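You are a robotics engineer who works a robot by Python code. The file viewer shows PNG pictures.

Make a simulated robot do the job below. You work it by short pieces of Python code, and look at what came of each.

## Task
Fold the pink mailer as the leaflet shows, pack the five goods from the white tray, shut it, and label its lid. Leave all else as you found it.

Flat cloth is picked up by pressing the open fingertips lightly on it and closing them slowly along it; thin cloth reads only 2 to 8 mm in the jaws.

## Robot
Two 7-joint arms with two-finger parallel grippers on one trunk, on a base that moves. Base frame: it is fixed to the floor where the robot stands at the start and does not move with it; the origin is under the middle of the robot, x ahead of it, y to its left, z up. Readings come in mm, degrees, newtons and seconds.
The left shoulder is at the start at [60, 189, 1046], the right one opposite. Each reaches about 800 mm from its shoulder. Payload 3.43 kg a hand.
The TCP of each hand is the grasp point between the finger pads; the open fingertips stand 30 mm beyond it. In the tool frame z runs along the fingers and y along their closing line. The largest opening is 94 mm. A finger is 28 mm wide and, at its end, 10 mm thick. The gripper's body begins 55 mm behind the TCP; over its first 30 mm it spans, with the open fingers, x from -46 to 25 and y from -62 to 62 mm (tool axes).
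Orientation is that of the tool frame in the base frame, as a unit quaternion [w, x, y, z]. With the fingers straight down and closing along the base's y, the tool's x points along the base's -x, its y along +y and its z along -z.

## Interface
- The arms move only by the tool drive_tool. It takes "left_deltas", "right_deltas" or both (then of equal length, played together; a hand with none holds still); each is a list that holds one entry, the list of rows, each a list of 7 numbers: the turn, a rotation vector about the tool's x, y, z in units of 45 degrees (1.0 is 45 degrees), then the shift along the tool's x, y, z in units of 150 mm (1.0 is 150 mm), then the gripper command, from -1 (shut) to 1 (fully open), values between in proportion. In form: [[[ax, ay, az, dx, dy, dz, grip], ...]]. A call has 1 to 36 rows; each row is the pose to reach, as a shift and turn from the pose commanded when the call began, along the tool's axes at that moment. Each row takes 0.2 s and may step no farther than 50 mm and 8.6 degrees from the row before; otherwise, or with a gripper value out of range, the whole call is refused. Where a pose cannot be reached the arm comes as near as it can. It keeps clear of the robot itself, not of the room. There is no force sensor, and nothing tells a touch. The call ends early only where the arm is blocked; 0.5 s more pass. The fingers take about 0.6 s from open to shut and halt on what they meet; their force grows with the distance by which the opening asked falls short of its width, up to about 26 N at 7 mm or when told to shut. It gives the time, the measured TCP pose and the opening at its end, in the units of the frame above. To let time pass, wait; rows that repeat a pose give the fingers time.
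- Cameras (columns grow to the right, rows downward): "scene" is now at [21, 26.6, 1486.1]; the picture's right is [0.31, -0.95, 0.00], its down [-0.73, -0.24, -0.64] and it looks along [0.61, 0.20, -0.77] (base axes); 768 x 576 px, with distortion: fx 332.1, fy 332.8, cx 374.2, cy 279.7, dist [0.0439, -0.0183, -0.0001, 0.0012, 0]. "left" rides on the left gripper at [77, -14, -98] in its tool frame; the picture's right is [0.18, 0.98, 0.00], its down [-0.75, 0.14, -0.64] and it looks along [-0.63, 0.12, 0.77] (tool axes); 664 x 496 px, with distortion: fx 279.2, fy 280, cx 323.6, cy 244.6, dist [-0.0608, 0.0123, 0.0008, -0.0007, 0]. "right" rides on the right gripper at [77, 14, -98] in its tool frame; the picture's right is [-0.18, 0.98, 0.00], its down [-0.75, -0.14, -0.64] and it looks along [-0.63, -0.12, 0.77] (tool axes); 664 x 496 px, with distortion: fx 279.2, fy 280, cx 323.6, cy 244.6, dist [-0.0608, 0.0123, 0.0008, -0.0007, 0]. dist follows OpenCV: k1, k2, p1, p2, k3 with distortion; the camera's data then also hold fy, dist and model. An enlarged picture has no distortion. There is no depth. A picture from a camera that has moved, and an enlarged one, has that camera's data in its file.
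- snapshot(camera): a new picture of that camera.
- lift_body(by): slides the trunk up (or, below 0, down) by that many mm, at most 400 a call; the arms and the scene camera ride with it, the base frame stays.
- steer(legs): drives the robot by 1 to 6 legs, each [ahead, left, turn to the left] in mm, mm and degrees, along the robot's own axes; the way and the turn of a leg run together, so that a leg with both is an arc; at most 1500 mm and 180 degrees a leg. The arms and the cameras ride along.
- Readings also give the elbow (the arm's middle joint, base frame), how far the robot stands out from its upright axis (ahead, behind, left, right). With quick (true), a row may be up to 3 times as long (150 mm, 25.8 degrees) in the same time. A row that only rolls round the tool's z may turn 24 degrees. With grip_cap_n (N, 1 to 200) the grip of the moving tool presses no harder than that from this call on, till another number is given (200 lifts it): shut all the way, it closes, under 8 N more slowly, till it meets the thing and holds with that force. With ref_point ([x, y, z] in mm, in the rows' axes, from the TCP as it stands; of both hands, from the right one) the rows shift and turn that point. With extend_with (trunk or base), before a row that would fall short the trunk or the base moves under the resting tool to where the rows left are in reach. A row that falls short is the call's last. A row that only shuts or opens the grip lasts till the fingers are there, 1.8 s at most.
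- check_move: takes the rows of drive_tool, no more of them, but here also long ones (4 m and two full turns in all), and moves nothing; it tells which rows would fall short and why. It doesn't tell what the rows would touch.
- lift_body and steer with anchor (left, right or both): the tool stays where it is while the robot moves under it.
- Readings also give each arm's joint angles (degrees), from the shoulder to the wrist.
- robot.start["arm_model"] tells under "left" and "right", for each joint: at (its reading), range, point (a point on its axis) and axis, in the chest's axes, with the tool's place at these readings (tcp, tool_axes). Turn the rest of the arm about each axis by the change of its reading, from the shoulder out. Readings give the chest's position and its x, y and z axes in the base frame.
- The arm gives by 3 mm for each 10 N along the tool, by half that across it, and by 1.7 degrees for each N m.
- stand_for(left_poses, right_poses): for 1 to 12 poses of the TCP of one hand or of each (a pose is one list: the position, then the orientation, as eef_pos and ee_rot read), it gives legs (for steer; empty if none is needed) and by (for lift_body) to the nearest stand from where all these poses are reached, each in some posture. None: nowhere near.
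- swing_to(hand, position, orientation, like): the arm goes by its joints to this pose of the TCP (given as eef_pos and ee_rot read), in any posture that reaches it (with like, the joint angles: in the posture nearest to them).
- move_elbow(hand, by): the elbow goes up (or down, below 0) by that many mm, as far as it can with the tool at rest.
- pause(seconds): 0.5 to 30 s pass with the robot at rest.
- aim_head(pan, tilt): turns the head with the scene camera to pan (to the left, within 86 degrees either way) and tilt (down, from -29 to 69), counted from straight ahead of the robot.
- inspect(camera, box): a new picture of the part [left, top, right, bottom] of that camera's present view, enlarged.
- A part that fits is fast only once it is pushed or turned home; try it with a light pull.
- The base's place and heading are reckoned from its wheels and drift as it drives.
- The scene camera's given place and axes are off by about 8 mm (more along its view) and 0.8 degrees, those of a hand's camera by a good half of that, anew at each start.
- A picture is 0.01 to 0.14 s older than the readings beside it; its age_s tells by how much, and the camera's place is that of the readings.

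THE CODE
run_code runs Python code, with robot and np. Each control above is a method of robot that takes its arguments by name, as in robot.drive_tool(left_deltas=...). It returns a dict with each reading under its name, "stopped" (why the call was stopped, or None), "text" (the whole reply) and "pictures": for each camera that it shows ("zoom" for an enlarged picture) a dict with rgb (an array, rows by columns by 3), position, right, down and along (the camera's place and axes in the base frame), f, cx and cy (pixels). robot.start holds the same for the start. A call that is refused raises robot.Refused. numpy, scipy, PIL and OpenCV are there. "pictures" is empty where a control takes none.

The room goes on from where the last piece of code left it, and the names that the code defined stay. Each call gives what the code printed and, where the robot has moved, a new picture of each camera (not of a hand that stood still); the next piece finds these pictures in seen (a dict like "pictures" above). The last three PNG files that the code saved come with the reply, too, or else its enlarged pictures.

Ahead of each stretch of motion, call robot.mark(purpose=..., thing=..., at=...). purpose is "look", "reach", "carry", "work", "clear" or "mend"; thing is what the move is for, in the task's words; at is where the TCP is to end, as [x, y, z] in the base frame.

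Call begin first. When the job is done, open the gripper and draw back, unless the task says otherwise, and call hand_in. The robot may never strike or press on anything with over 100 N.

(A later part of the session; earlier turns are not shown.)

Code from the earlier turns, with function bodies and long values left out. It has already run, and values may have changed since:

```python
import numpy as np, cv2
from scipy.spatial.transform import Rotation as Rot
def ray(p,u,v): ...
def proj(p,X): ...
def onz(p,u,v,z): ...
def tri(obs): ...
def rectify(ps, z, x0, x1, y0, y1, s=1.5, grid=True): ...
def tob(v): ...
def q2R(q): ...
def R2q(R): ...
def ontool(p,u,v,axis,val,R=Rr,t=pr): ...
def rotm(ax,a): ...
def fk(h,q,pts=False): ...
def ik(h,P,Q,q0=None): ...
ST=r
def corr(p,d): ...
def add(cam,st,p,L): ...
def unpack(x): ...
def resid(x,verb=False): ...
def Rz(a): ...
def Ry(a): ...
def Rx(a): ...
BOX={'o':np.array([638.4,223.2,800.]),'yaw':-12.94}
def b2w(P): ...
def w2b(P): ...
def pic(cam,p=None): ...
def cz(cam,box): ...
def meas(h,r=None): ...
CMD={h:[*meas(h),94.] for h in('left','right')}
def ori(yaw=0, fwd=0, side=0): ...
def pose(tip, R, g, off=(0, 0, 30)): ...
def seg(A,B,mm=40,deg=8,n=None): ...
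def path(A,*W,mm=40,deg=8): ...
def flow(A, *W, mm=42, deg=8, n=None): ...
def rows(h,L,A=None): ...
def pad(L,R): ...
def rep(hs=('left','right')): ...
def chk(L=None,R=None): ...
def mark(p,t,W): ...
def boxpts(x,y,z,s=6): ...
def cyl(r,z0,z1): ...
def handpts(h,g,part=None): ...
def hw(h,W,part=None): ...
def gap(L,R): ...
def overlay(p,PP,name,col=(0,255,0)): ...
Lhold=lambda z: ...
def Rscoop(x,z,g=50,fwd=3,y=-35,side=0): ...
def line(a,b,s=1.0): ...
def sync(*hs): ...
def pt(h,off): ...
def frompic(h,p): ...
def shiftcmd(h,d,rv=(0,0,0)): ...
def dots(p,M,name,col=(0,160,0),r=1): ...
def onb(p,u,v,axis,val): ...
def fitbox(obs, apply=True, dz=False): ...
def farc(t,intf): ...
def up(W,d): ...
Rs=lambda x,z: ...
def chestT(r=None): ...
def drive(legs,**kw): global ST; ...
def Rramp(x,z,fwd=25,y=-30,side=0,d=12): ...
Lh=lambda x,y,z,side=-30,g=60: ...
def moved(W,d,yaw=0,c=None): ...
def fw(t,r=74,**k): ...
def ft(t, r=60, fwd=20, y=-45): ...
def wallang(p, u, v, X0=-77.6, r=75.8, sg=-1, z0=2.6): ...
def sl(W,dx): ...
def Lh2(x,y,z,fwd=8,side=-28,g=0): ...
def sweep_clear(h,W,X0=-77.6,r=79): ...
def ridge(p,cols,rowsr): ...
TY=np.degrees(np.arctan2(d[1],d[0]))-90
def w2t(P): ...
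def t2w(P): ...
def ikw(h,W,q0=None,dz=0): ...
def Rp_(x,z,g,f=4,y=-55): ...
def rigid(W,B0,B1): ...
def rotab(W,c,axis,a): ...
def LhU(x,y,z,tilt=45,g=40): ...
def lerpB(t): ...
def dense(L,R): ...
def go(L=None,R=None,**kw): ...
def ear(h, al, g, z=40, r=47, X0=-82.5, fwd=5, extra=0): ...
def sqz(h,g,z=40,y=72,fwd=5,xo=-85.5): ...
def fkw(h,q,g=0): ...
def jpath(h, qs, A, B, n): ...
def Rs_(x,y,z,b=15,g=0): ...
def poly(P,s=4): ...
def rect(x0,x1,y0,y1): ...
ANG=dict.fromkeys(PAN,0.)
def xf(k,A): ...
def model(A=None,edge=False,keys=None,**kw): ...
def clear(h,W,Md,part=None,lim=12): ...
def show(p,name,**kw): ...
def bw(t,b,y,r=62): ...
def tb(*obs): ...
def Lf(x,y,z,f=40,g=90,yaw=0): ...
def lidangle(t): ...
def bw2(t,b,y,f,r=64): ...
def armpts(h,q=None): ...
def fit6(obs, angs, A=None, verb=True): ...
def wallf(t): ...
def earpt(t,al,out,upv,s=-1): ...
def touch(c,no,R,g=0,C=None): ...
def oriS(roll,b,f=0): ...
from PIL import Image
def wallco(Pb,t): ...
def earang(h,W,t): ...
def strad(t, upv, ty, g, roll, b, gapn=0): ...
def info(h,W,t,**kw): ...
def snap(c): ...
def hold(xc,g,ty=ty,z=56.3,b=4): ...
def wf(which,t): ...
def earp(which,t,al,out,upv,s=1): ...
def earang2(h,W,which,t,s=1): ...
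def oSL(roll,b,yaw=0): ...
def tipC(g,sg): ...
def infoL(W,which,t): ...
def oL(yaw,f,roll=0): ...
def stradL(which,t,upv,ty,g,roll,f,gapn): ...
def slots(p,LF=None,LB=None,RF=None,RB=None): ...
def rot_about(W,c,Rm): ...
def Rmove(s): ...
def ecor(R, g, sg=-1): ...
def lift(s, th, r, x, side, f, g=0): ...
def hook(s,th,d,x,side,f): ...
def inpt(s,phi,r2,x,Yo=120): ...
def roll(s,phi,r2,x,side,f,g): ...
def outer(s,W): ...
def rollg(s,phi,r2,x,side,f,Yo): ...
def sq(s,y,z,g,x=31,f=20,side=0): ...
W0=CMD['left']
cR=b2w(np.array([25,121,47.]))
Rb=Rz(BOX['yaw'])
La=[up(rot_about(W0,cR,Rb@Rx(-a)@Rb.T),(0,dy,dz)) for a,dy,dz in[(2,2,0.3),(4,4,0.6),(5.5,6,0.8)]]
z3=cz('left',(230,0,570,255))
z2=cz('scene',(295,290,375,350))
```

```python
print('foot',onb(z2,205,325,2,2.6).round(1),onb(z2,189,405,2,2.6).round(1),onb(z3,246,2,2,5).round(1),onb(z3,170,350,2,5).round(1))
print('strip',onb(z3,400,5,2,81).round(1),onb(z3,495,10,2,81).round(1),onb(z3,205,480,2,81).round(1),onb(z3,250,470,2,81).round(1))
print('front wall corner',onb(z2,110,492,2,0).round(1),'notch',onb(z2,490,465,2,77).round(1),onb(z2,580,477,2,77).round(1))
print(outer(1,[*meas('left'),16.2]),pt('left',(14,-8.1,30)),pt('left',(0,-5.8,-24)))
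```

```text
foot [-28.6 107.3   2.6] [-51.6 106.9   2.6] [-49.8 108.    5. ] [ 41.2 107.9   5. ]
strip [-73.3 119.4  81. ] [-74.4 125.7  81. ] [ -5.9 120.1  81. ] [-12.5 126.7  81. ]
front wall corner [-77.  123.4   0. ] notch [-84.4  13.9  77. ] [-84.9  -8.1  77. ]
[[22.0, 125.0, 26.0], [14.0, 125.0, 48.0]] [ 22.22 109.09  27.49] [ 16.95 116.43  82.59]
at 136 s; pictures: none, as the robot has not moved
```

```python
BOX['o']=b2w(np.array([0,2.9,0]))
W0=CMD['left'];cR=b2w(np.array([20,121,80.]));Rb=Rz(BOX['yaw'])
La=[up(rot_about(W0,cR,Rb@Rx(a)@Rb.T),(0,dy,dz)) for a,dy,dz in[(2,-0.5,0),(4,-1.5,0),(5.5,-3,0),(6.5,-4.5,0)]]
print([w2b(W[0]+W[1]@[0,0,30]).round(1) for W in [W0]+La])
mark('work','pink mailer: press the left inner wall out against the ears',La[-1]);go(La,None);rep()
z3=cz('left',(230,0,570,255));Image.fromarray(z3['rgb']).save('z3.png')
z2=cz('scene',(295,290,375,350));Image.fromarray(z2['rgb']).save('z2.png')
```

```text
[array([ 31. , 116.3,  32. ]), array([ 31. , 117.5,  31.8]), array([ 31. , 118.2,  31.8]), array([ 31. , 118. ,  31.7]), array([ 31. , 117.3,  31.8])]
left tip [ 33.8 112.6  32.3] err [ 2.8 -4.3  0.6] rot err [-0.8  0.2  0.1] w 15.2 q [-5.  2. 88. 75. -7. -6.  5.]
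right tip [ 79.2 -98.5  55.9] err [-1.9 -2.8 -0.4] rot err [ 0.   0.3 -0.2] w 4.8 q [  16.   72.   49.   44. -106.  -90. -161.]
at 137 s; pictures: scene, right, left, z3.png, z2.png
```

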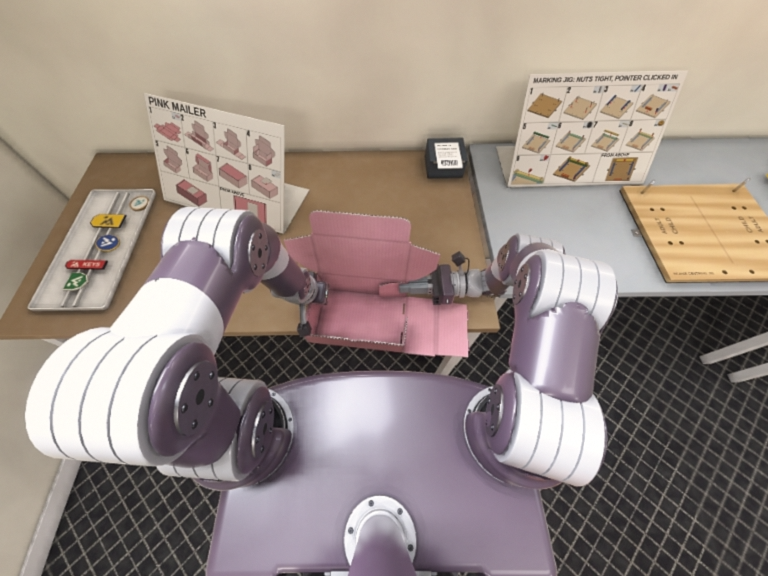

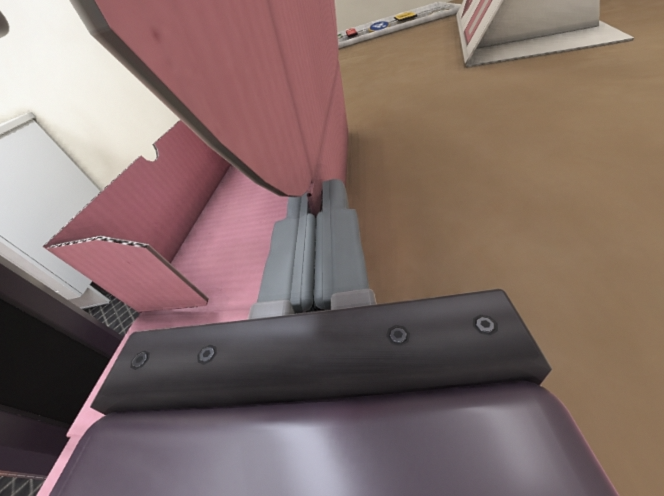

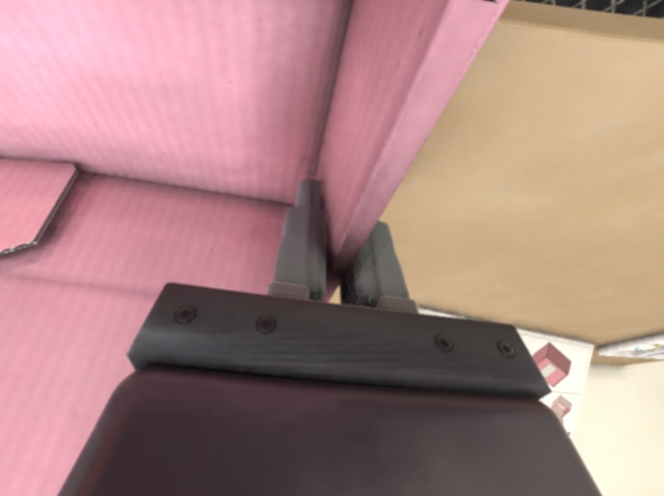

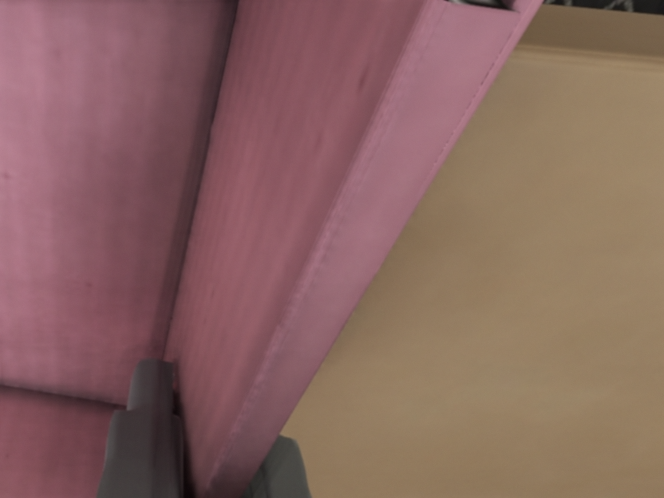

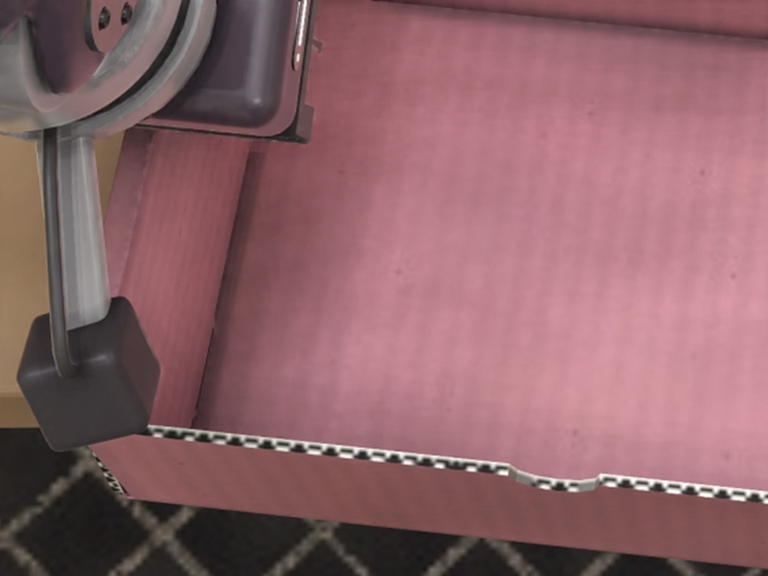

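```python
print('foot',onb(z2,214,325,2,2.6).round(1),onb(z2,198,412,2,2.6).round(1),onb(z3,236,2,2,5).round(1),onb(z3,165,350,2,5).round(1))
print('strip',onb(z3,438,5,2,81).round(1),onb(z3,520,14,2,81).round(1),onb(z3,215,480,2,81).round(1),onb(z3,255,470,2,81).round(1))
print('front wall corner',onb(z2,124,495,2,0).round(1),'notch',onb(z2,510,467,2,77).round(1),onb(z2,600,479,2,77).round(1))
z4=cz('scene',(305,305,345,345));Image.fromarray(z4['rgb']).save('z4.png')
z5=cz('left',(290,0,410,90));Image.fromarray(z5['rgb']).save('z5.png')
z6=cz('left',(270,150,430,310));Image.fromarray(z6['rgb']).save('z6.png')
```

```text
foot [-28.6 101.9   2.6] [-53.5 101.2   2.6] [-52.3 102.1   5. ] [ 36.9 103.1   5. ]
strip [-76.2 110.3  81. ] [-76.9 115.8  81. ] [-11.1 110.9  81. ] [-16.3 116.6  81. ]
front wall corner [-77.6 116.6   0. ] notch [-84.6   6.2  77. ] [-85.1 -15.8  77. ]
at 137 s; pictures: z4.png, z5.png, z6.png
```

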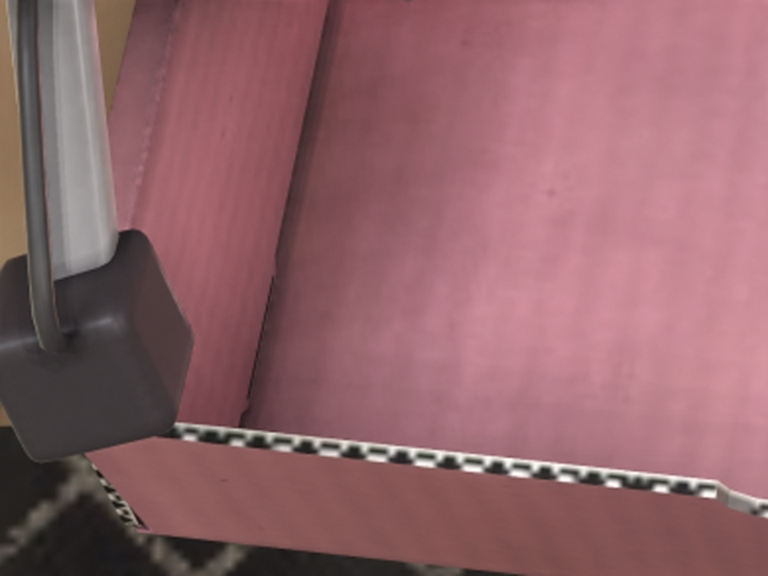

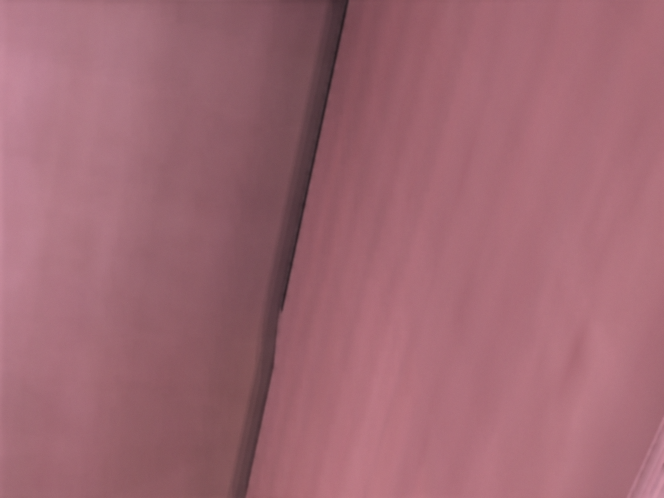

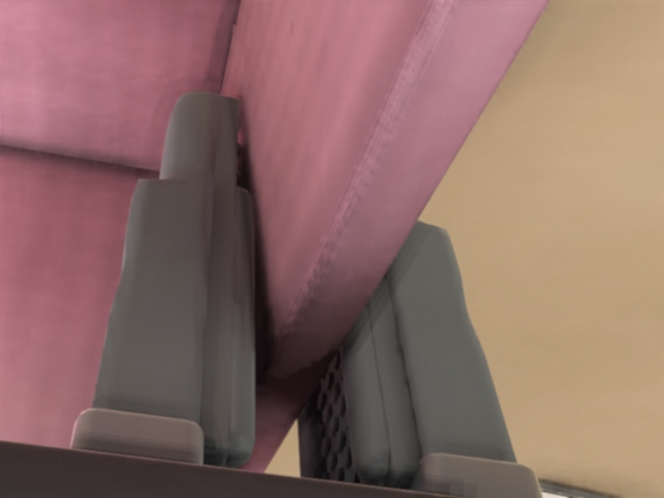

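```python
BOX['o']=b2w(np.array([0,-2.2,0]))
ANG.update(outL=90,strL=90,inL=85)
Wa=sq(1,114.5,31,24,x=27,f=21,side=-1.5)
Wb=sq(1,115.3,24,28,x=5,f=24.5,side=-3);Wc=sq(1,115.8,18,28,x=-15,f=27,side=-4)
La=[Wa,Wb,Wc,sq(1,118,18,18,x=-15,f=27,side=-5),sq(1,120.5,18,0,x=-15,f=27,side=-6)]
q=np.array(ST['left_joint angles'])
for W in La:
    q,e=ikw('left',W,q);print(clear('left',W,model(keys=['front','flapL','lid','back']),None,25),clear('left',W,model(keys=['strL']),'b',25),q.round(0))
chk(La,None)
mark('work','pink mailer: press the left inner wall out against the ears',La[-1]);go(La,None);rep()
z3=cz('left',(230,0,570,255));Image.fromarray(z3['rgb']).save('z3.png')
z2=cz('scene',(285,270,405,360));Image.fromarray(z2['rgb']).save('z2.png')
```

```text
{} {'strL': 22} [ -6.   3.  88.  78.   5. -10.  -7.]
{} {'strL': 11} [ -7.   0.  92.  82.   8. -19.  -9.]
{'front': 10} {'strL': 4} [ -7.   1.  94.  86.   8. -28.  -9.]
{'front': 9} {'strL': 4} [ -8.   1.  94.  86.  10. -28. -11.]
{'front': 9} {'strL': 4} [ -8.   1.  93.  86.  12. -28. -13.]
5 rows: every row is in reach
left tip [ -9.1 115.6  21.6] err [ 5.8 -4.3  3.6] rot err [-1.4 -0.2  0.4] w 16.0 q [ -8.  -2.  96.  84.  11. -25. -11.]
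right tip [ 76.5 -90.4  56.3] err [-4.4  3.1  0.1] rot err [-0.2  0.8  0.1] w 4.8 q [  15.   72.   49.   44. -106.  -90. -161.]
at 138 s; pictures: scene, right, left, z3.png, z2.png
```

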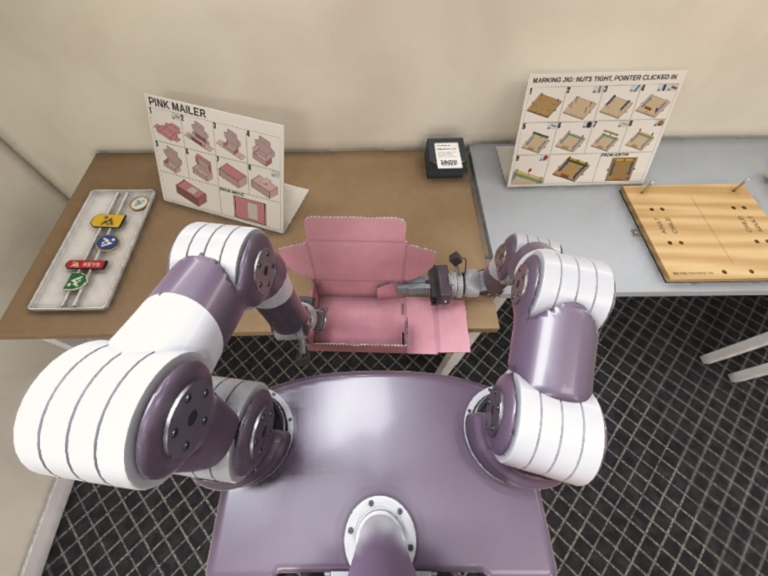

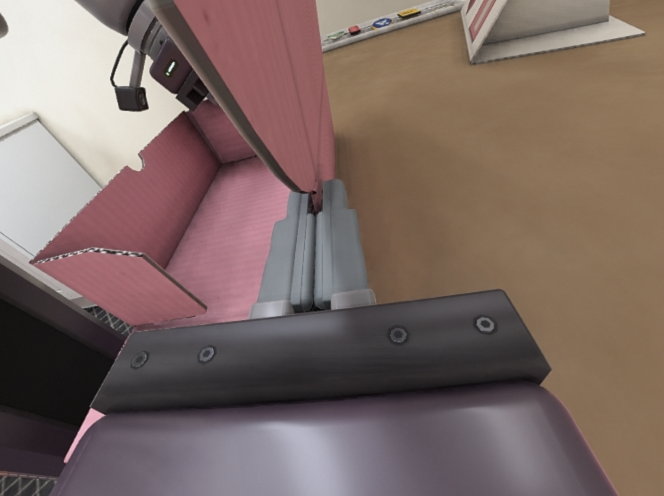

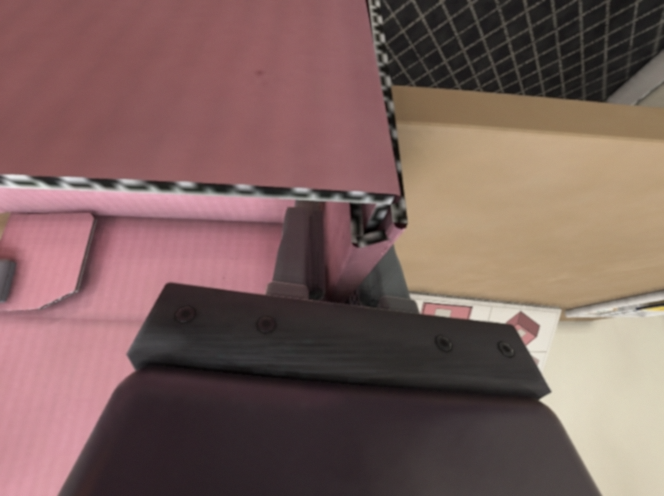

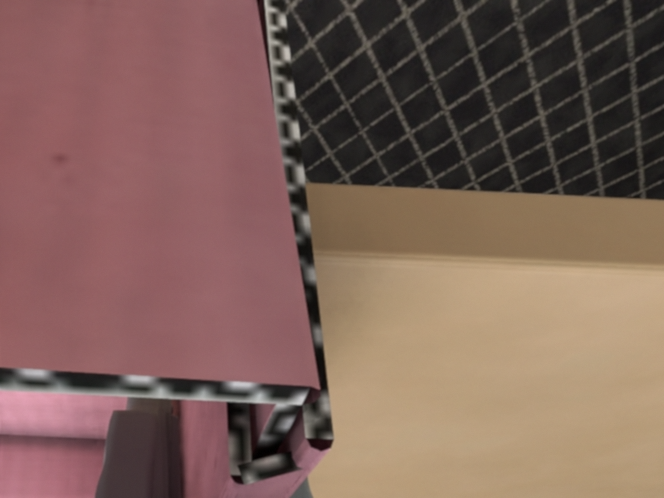

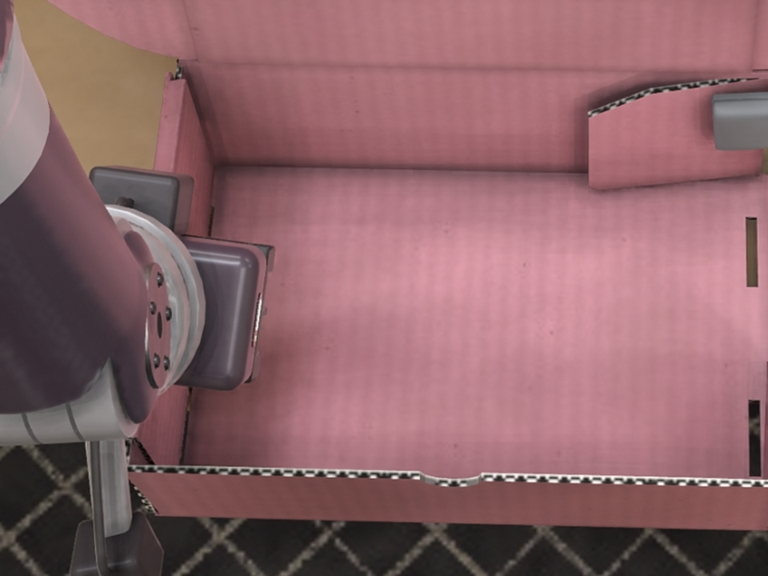

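```python
z4=cz('scene',(300,275,360,355));Image.fromarray(z4['rgb']).save('z4.png')
z5=cz('left',(320,170,440,260));Image.fromarray(z5['rgb']).save('z5.png')
z6=cz('right',(160,85,290,183));Image.fromarray(z6['rgb']).save('z6.png')
```

```text
at 138 s; pictures: z4.png, z5.png, z6.png
```

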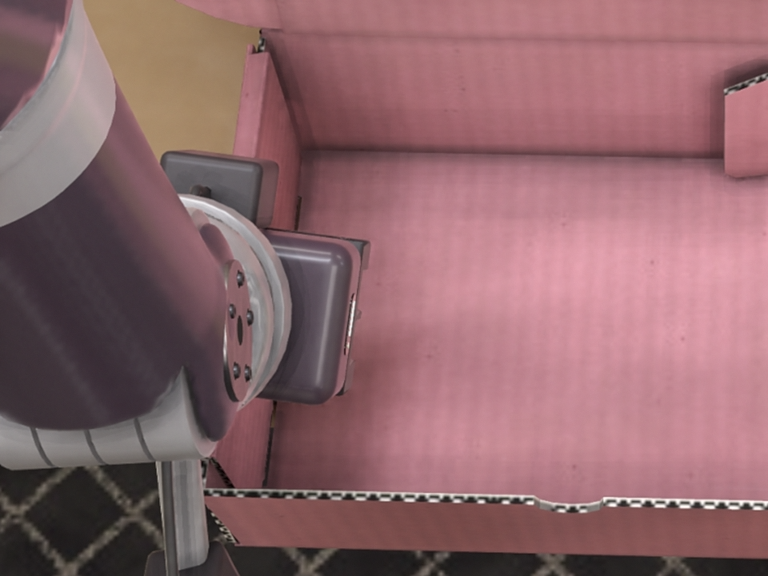

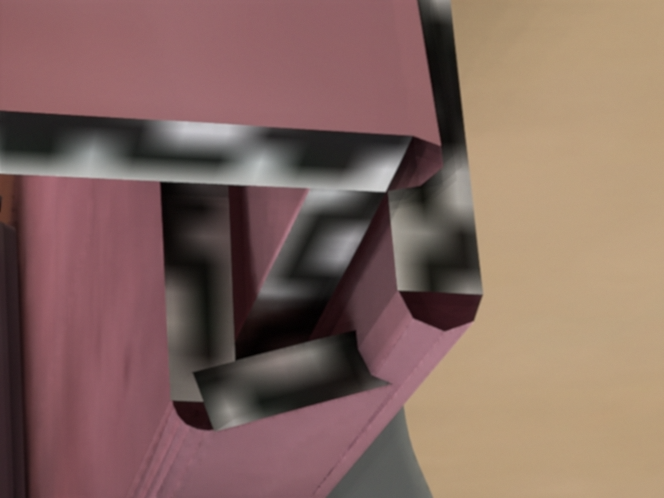

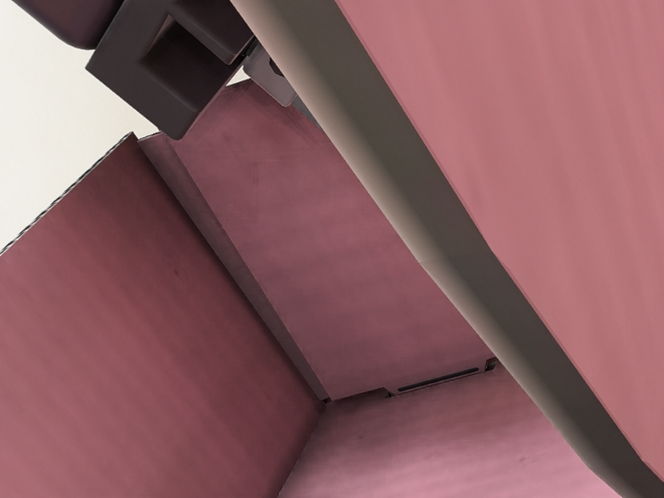

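```python
psn=snap('scene');pr=snap('right');pl=snap('left')
z7=cz('scene',(240,190,490,378));Image.fromarray(z7['rgb']).save('z7.png')
z8=cz('right',(210,145,270,190));Image.fromarray(z8['rgb']).save('z8.png')
z9=cz('scene',(303,325,335,349));Image.fromarray(z9['rgb']).save('z9.png')
```

```text
at 138 s; pictures: z7.png, z8.png, z9.png
```

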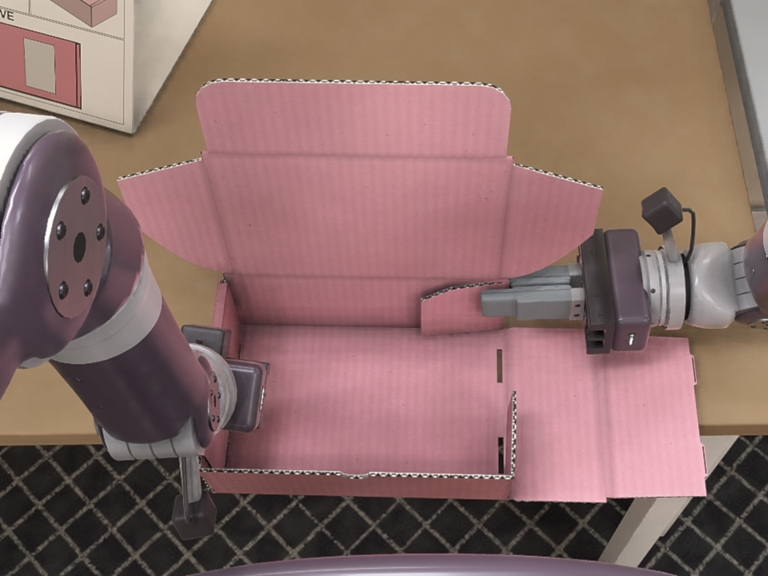

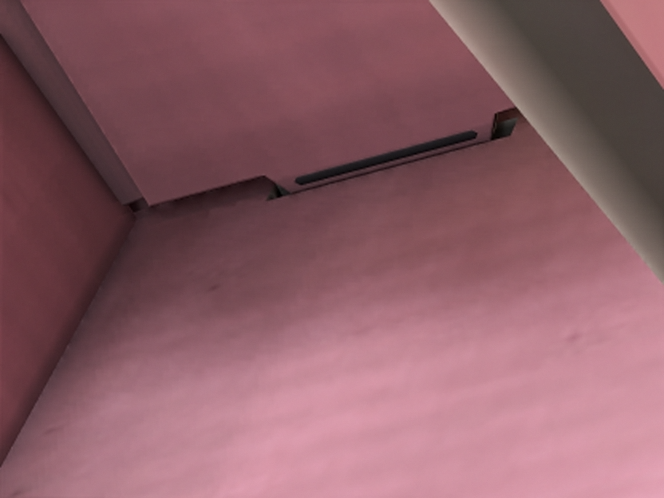

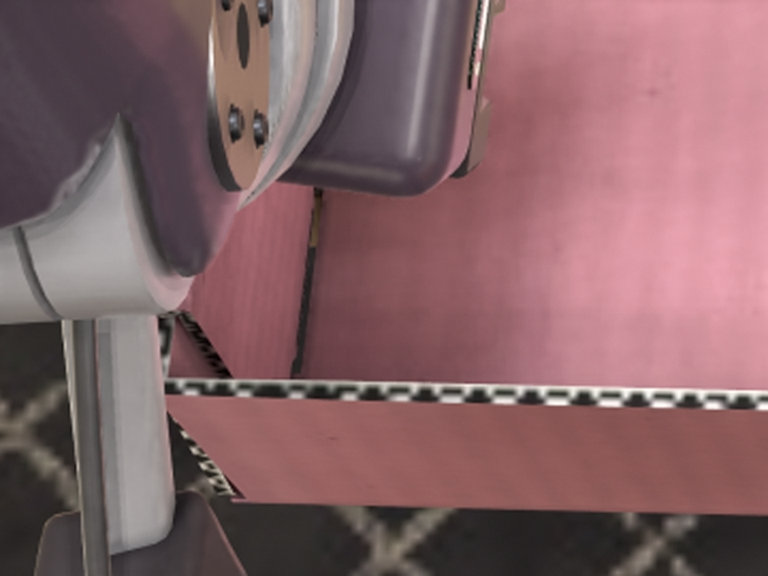

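```python
La=[sq(1,119,16,0,x=-14,f=27,side=-6),sq(1,118,13,0,x=-13,f=27,side=-6)]
mark('work','pink mailer: press the left inner wall down so its tabs click',La[-1]);go(La,None);rep()
z8=cz('right',(210,145,270,190));Image.fromarray(z8['rgb']).save('z8.png')
z5=cz('left',(320,170,440,260));Image.fromarray(z5['rgb']).save('z5.png')
```

```text
left tip [ -9.  115.2  21.1] err [ 4.  -2.2  8.1] rot err [-1.5 -0.2  0.3] w 15.5 q [ -8.   2.  93.  85.  10. -27. -10.]
right tip [ 76.1 -90.7  56.3] err [-4.9  2.8  0.1] rot err [-0.1  0.6  0.1] w 4.8 q [  15.   72.   49.   44. -106.  -90. -160.]
at 139 s; pictures: scene, z8.png, z5.png
```

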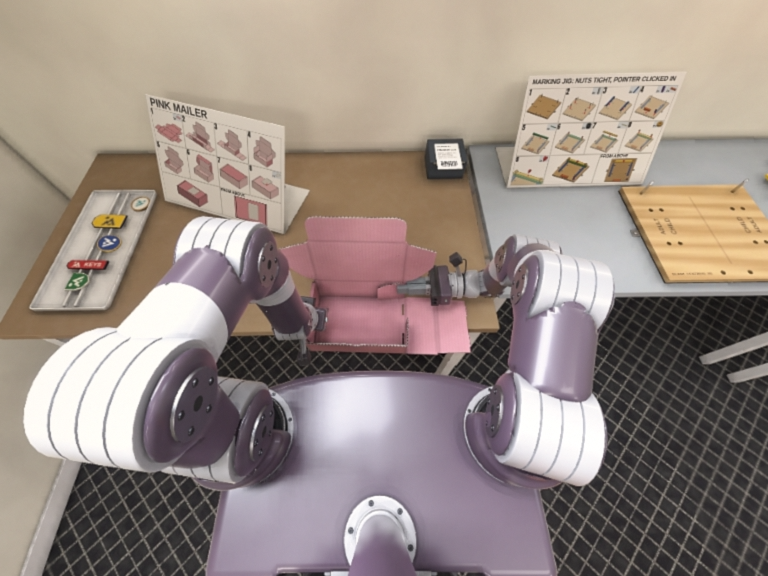

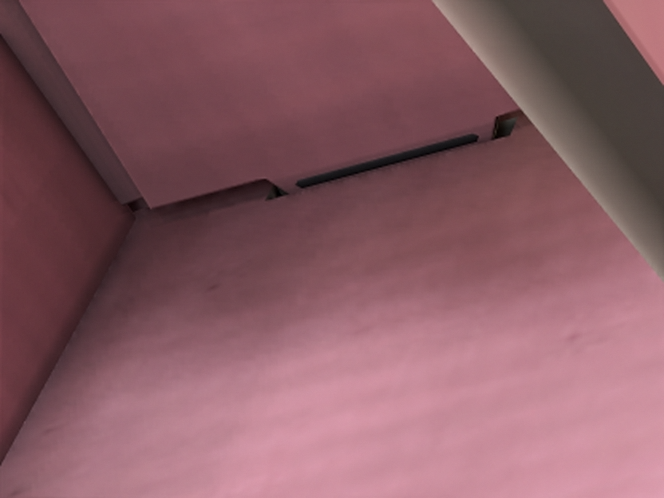

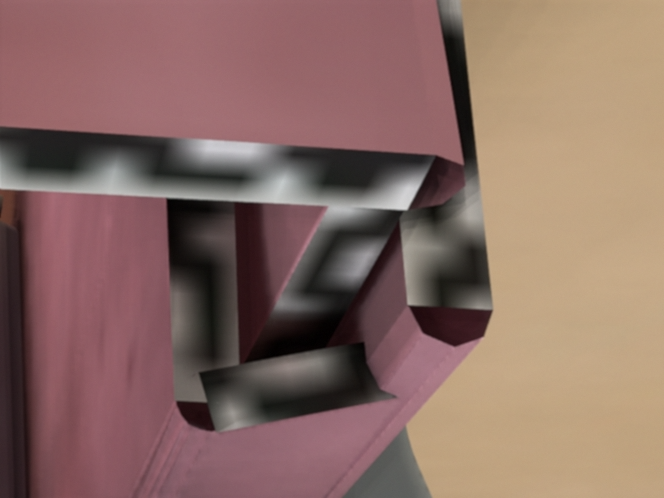

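```python
La=[sq(1,117,13,0,x=-13,f=27,side=-5),sq(1,117,11,0,x=-13,f=27,side=-5),sq(1,117,9,0,x=-13,f=27,side=-5)]
mark('work','pink mailer: press the left inner wall down so its tabs click',La[-1]);go(La,None,grip_cap_n=8);rep()
z8=cz('right',(210,145,270,190));Image.fromarray(z8['rgb']).save('z8.png')
z5=cz('left',(300,170,440,310));Image.fromarray(z5['rgb']).save('z5.png')
z6=cz('right',(160,85,290,183));Image.fromarray(z6['rgb']).save('z6.png')
```

```text
left tip [ -9.7 116.6  15.7] err [ 3.4 -0.2  6.8] rot err [-0.6  0.1  0.2] w 16.9 q [ -8.   3.  93.  84.  10. -27. -10.]
right tip [ 75.3 -91.7  55.7] err [-5.6  1.8 -0.5] rot err [-0.2  0.4  0.2] w 4.8 q [  15.   72.   49.   44. -106.  -90. -161.]
at 140 s; pictures: scene, left, z8.png, z5.png, z6.png
```

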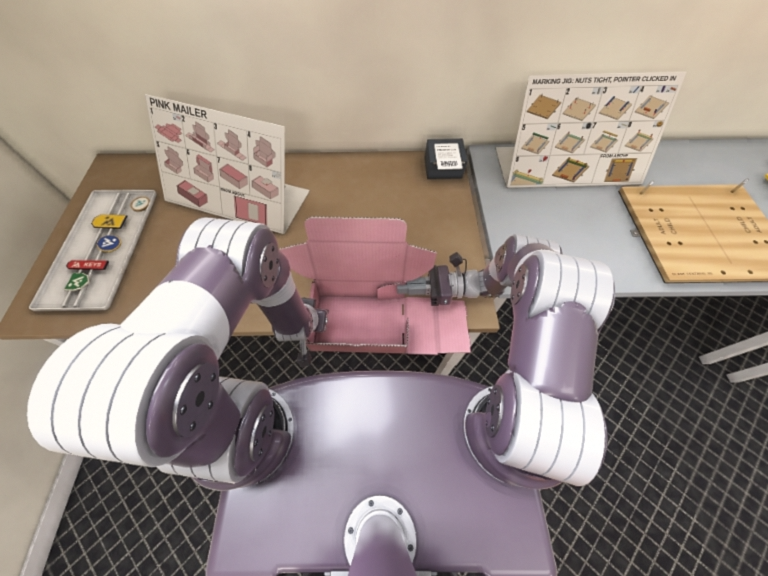

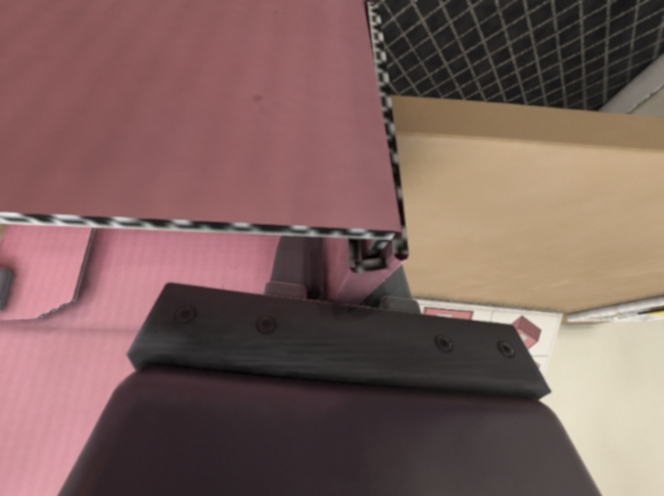

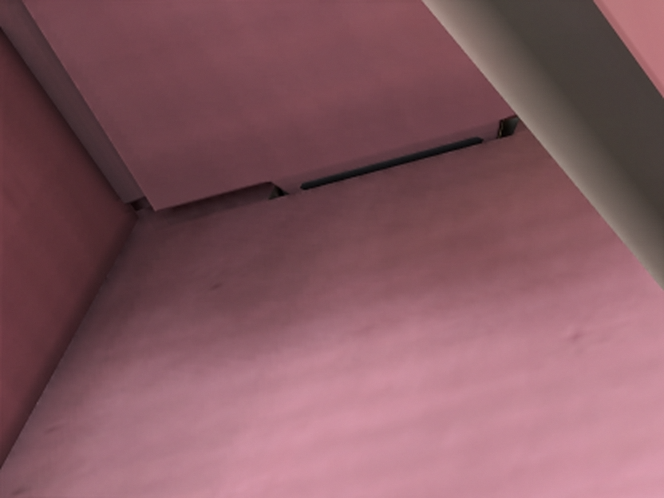

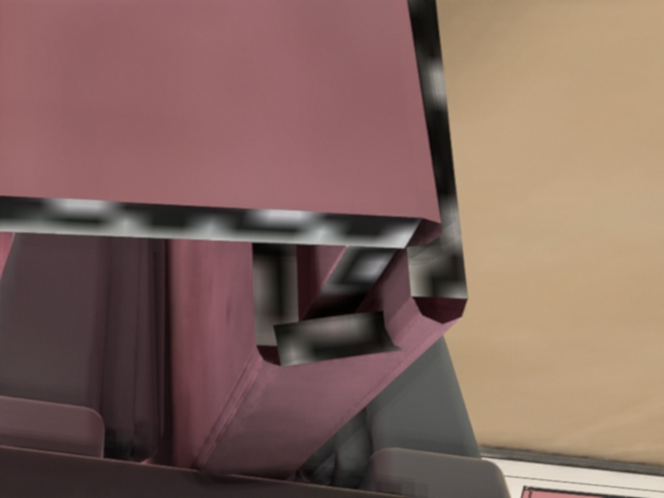

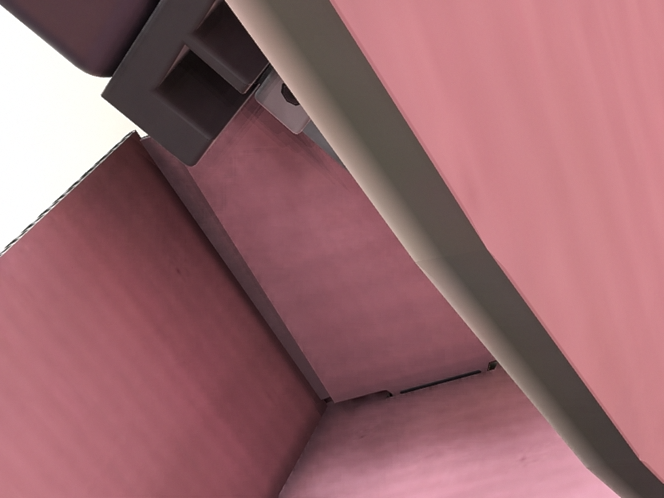

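```python
La=[sq(1,117,7,0,x=-12,f=27,side=-5),sq(1,117,5,0,x=-11,f=27,side=-5)]
mark('work','pink mailer: press the left inner wall down so its tabs click',La[-1]);go(La,None);rep()
z8=cz('right',(210,145,270,190));Image.fromarray(z8['rgb']).save('z8.png')
z5=cz('left',(300,170,440,310));Image.fromarray(z5['rgb']).save('z5.png')
```

```text
left tip [-11.7 116.1  13.6] err [-0.3 -0.6  8.8] rot err [-0.8  0.7  0.2] w 16.6 q [ -8.   7.  90.  84.   9. -28.  -9.]
right tip [ 75.3 -92.1  56. ] err [-5.8  1.4 -0.1] rot err [-0.2  0.3  0. ] w 4.9 q [  15.   73.   48.   43. -106.  -90. -161.]
at 140 s; pictures: scene, z8.png, z5.png
```

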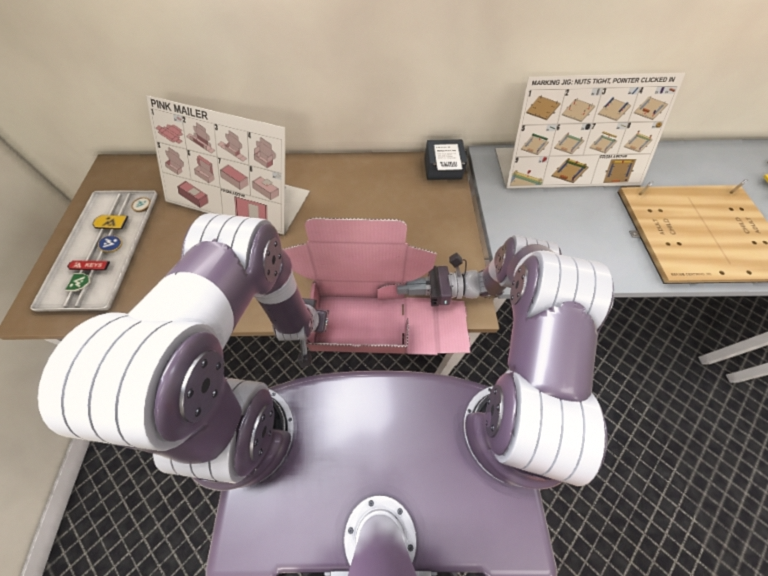

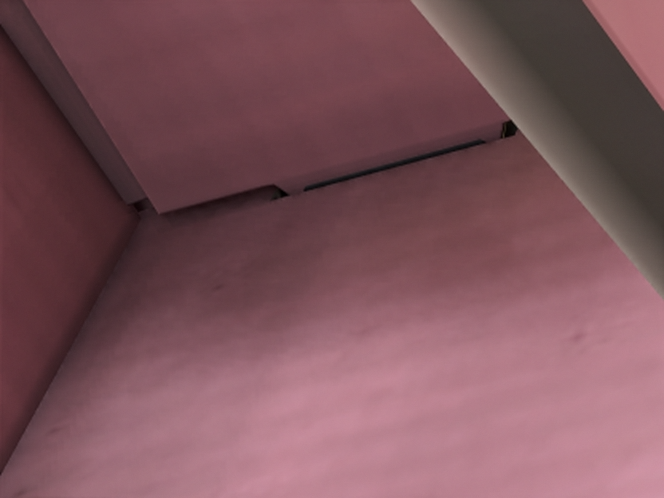

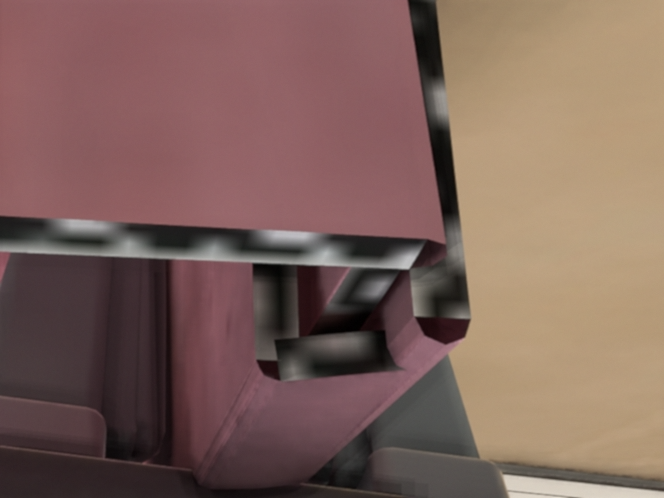

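```python
z7=cz('scene',(240,190,490,378));Image.fromarray(z7['rgb']).save('z7.png')
z9=cz('scene',(300,275,340,305));Image.fromarray(z9['rgb']).save('z9.png')
pl=snap('left');Image.fromarray(pl['rgb']).save('l.png')
```

```text
at 140 s; pictures: z7.png, z9.png, l.png
```

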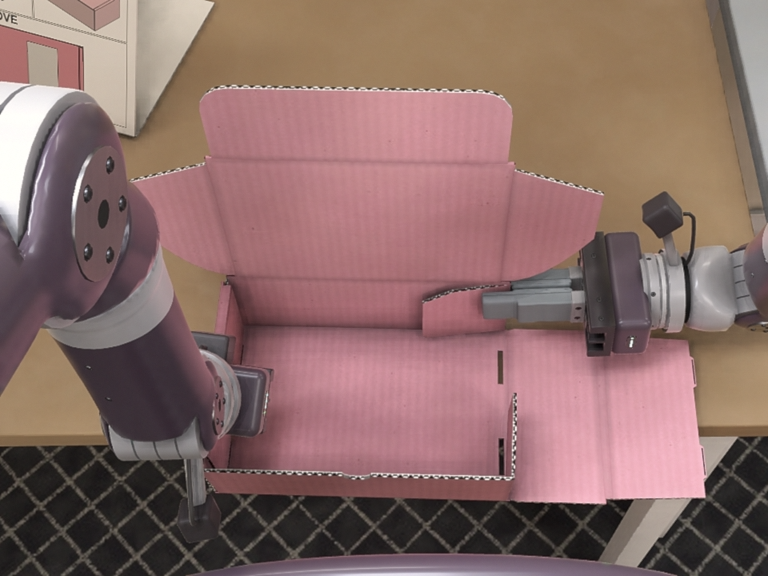

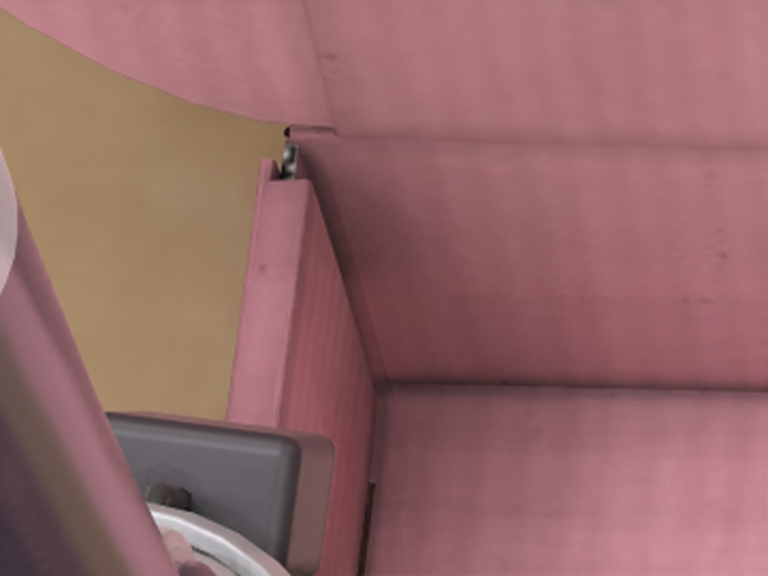

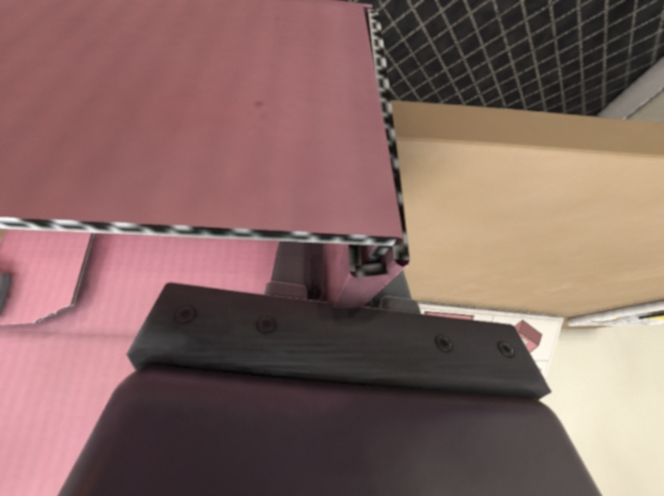

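```python
obs=slots(z7,RF=((501,439),(501,474)),RB=((500,384),(500,351)))+[(z7,704,496,'inR',(-70.7,-279.8,1.3)),(z7,688,340,'inR',(70.7,-279.8,1.3)),(z7,606,503,'outR',(-77.7,-198.6,1.3)),
(z7,603,194,'flapR',(271.5,-177.5,1.3)),(z7,230,276,'back',(153.4,118,1.3)),(z7,513,478,'front',(-153.4,-118.2,1.3)),(z7,515,394,'efR',(-135.9,-190,1.3)),(z7,243,326,'base',(76.3,116.7,2.6)),(z7,215,493,'base',(-78.5,119,0.5)),(pl,399,242,'front',(-153.4,118.2,1.3)),(pl,370,9,'base',(-78.5,119,1.0))]
x=fit6(obs,['back','front','lid','efR'])
BOX['o']=b2w(np.array([x[0],x[1],0]));BOX['yaw']+=x[2]
ANG.update(back=x[6],front=x[7],outL=90,strL=85,inL=96,efL=90,ebL=90)
print('table',w2t(BOX['o']).round(1),BOX['yaw']-TY,w2t(b2w(np.array([-70.7,-280,0.]))).round(1));rep()
print(np.degrees(Rot.from_matrix(Rz(BOX['yaw']).T@meas('left')[1]@ori(0,27,0).T).as_rotvec()).round(1))
```

```text
dx dy yaw pitch roll dz [-12.1  -4.2   4.7   1.6  -0.2  -0. ] {'back': 86.2, 'front': 82.8, 'lid': 0.5, 'efR': 87.3} res [0.7 0.6 0.4 0.8 1.4 2.1 0.6 0.6 2.1 0.3 0.9 1.7 1.4 0.5 1.5]
table [20.4 40.6  0. ] -2.6474668421965095 [ -63.2 -235.9    0. ]
left tip [ 10.4 119.8  13.6] err [-0.4 -0.6  8.8] rot err [-0.7  0.8  0.2] w 16.6 q [ -8.   7.  90.  84.   9. -28.  -9.]
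right tip [ 79.9 -94.8  56. ] err [-5.6  1.9 -0.1] rot err [-0.2  0.3  0. ] w 4.9 q [  15.   73.   48.   43. -106.  -90. -161.]
[ 4.3  0.6 -4.5]
at 140 s; pictures: none, as the robot has not moved
```

```python
Lh1=[sq(1,118.5,10,0,x=10,f=27,side=-3),sq(1,116.5,14.5,0,x=8.5,f=27,side=0)]
Lh1[0][1]=Rz(-2)@Lh1[0][1]
Rr=CMD['right'][1]
R1=pose([76,-99,56.5],Rz(-BOX['yaw'])@Rr,26);R2=pose([72,-142,58],Rz(-BOX['yaw'])@Rr,26);R3=pose([62,-205,70],oriS(10,13),10)
B_old=dict(o=BOX['o'].copy(),yaw=BOX['yaw'])
dX=22;Lh2=[up(Lh1[-1],(dX*s,0,0)) for s in(0.15,0.45,0.8,1)]
BOX['o']=b2w(np.array([dX,0,0.]));B_new=dict(o=BOX['o'].copy(),yaw=BOX['yaw'])
R5=pose([-57,-303,55],ori(0,20,42),0,(0,10,30));R6=pose([-57,-293,-16],ori(0,20,45),0,(0,10,30))
q3,e=ikw('right',R3,ST['right_joint angles']);q5,e5=ikw('right',R5,[50,50,30,100,-120,-45,70]);print(q3.round(0),e,q5.round(0),e5)
Rm=pose([10,-262,128],Rz(90)@ori(0,52,0)@Rz(25),0);qm,em=ikw('right',Rm,(q3+q5)/2);print(qm.round(0),em)
J=jpath('right',[q3,qm,q5],R3,R5,30)
for W in J[::2]:
    Pb=w2b(hw('right',W));print(w2b(W[0]+W[1]@[0,0,30]).round(0),round(Pb[:,2].min()),clear('right',W,model(),None,30))
print(max(np.degrees(Rot.from_matrix(a[1].T@b[1]).magnitude()) for a,b in zip([R3]+J,J)))
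BOX.update(B_old)
```

```text
[  31.   64.   49.   48. -123.  -87. -153.] 0.0007581162202627296 [  55.   45.   39.  105. -106.  -43.   58.] 0.0019395282999313194
[  35.   41.   31.   93. -131.  -61.   39.] 0.00421695380407062
[  59. -217.   86.] 53 {}
[  87. -237.  117.] 86 {}
[ 107. -252.  145.] 116 {}
[ 118. -262.  166.] 143 {}
[ 124. -269.  182.] 165 {}
[ 124. -274.  191.] 179 {}
[ 121. -276.  195.] 184 {}
[ 113. -277.  193.] 181 {}
[ 102. -277.  187.] 173 {}
[  88. -275.  177.] 158 {}
[  71. -272.  165.] 144 {}
[  51. -269.  152.] 136 {}
[  28. -265.  138.] 125 {}
[   5. -263.  123.] 110 {}
[ -26. -296.   76.] 63 {}
22.701849918076036
at 140 s; pictures: none, as the robot has not moved
```

```python
BOX.update(B_new)
J=jpath('right',[q3,q5],R3,R5,28)
J=[up(W,(0,0,22*np.sin(np.pi*(i+1)/28))) for i,W in enumerate(J)]
for W in J[1::2]:
    Pb=w2b(hw('right',W));print(w2b(W[0]+W[1]@[0,0,30]).round(0),round(Pb[:,2].min()),clear('right',W,model(),None,30),w2t(hw('right',W))[:,0].min().round())
print(max(np.degrees(Rot.from_matrix(a[1].T@b[1]).magnitude()) for a,b in zip([R3]+J,J)))
Ra=[R1,R2]+seg(R2,R3,n=2)+J+seg(R5,R6,n=3)
print(len(Ra));chk(None,Ra)
BOX.update(B_old)
```

```text
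[  42. -214.   72.] 32 {} 0.0
[  42. -222.   74.] 33 {} -9.0
[  42. -232.   76.] 39 {} -13.0
[  40. -241.   76.] 45 {} -28.0
[  36. -250.   77.] 51 {} -42.0
[  32. -259.   76.] 52 {} -57.0
[  26. -268.   74.] 48 {} -71.0
[  18. -276.   72.] 39 {} -85.0
[   9. -284.   69.] 38 {} -100.0
[  -2. -292.   65.] 45 {} -114.0
[ -14. -298.   61.] 48 {} -128.0
[ -27. -303.   56.] 43 {} -154.0
[ -41. -307.   52.] 40 {} -173.0
[ -57. -310.   48.] 38 {} -183.0
9.316527495705717
35
35 rows: right hand would fall short: row 24, 25, 26, 27, 28, 29, 30, 31, 32, 33, 34, 35 (row 24: joint 4, 7 at its end (1 is at the shoulder); short by 3.0 mm and 153.0 degrees; another posture of the arm reaches the last pose; with extend_with the robot looks for a place from which the rows are in reach)
at 140 s; pictures: scene
```

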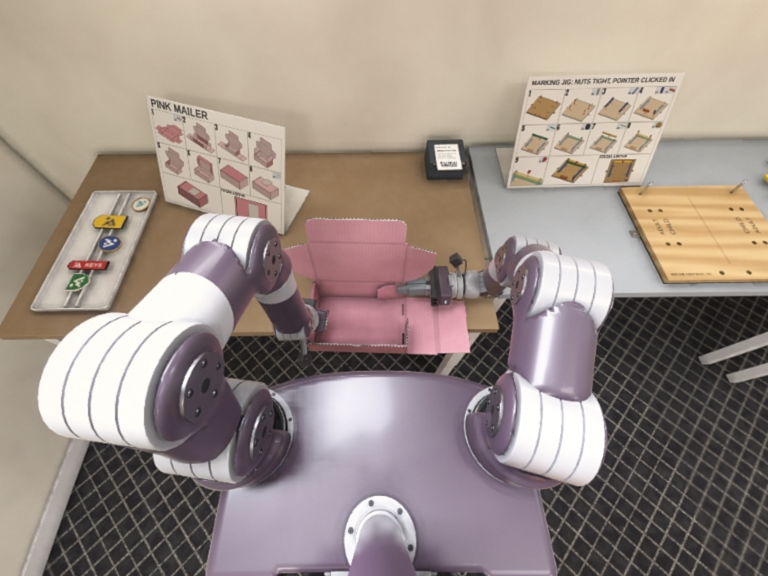

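```python
mark('work','pink mailer: hold the finished left wall',Lh1[-1]);go(Lh1,None)
go([Lh1[-1]],None,grip_cap_n=200);rep()
z8=cz('right',(195,130,275,190));Image.fromarray(z8['rgb']).save('z8.png')
z5=cz('left',(300,170,440,310));Image.fromarray(z5['rgb']).save('z5.png')
```

```text
left tip [ 11.9 116.4  15. ] err [ 3.6 -0.1  0.6] rot err [0.1 0.3 0.1] w 13.4 q [ -7.   5.  91.  85.   5. -28.   0.]
right tip [ 82.2 -94.8  56.2] err [-3.4  1.9  0.1] rot err [-0.2  0.3  0. ] w 4.9 q [  15.   73.   48.   43. -106.  -90. -161.]
at 142 s; pictures: scene, left, z8.png, z5.png
```

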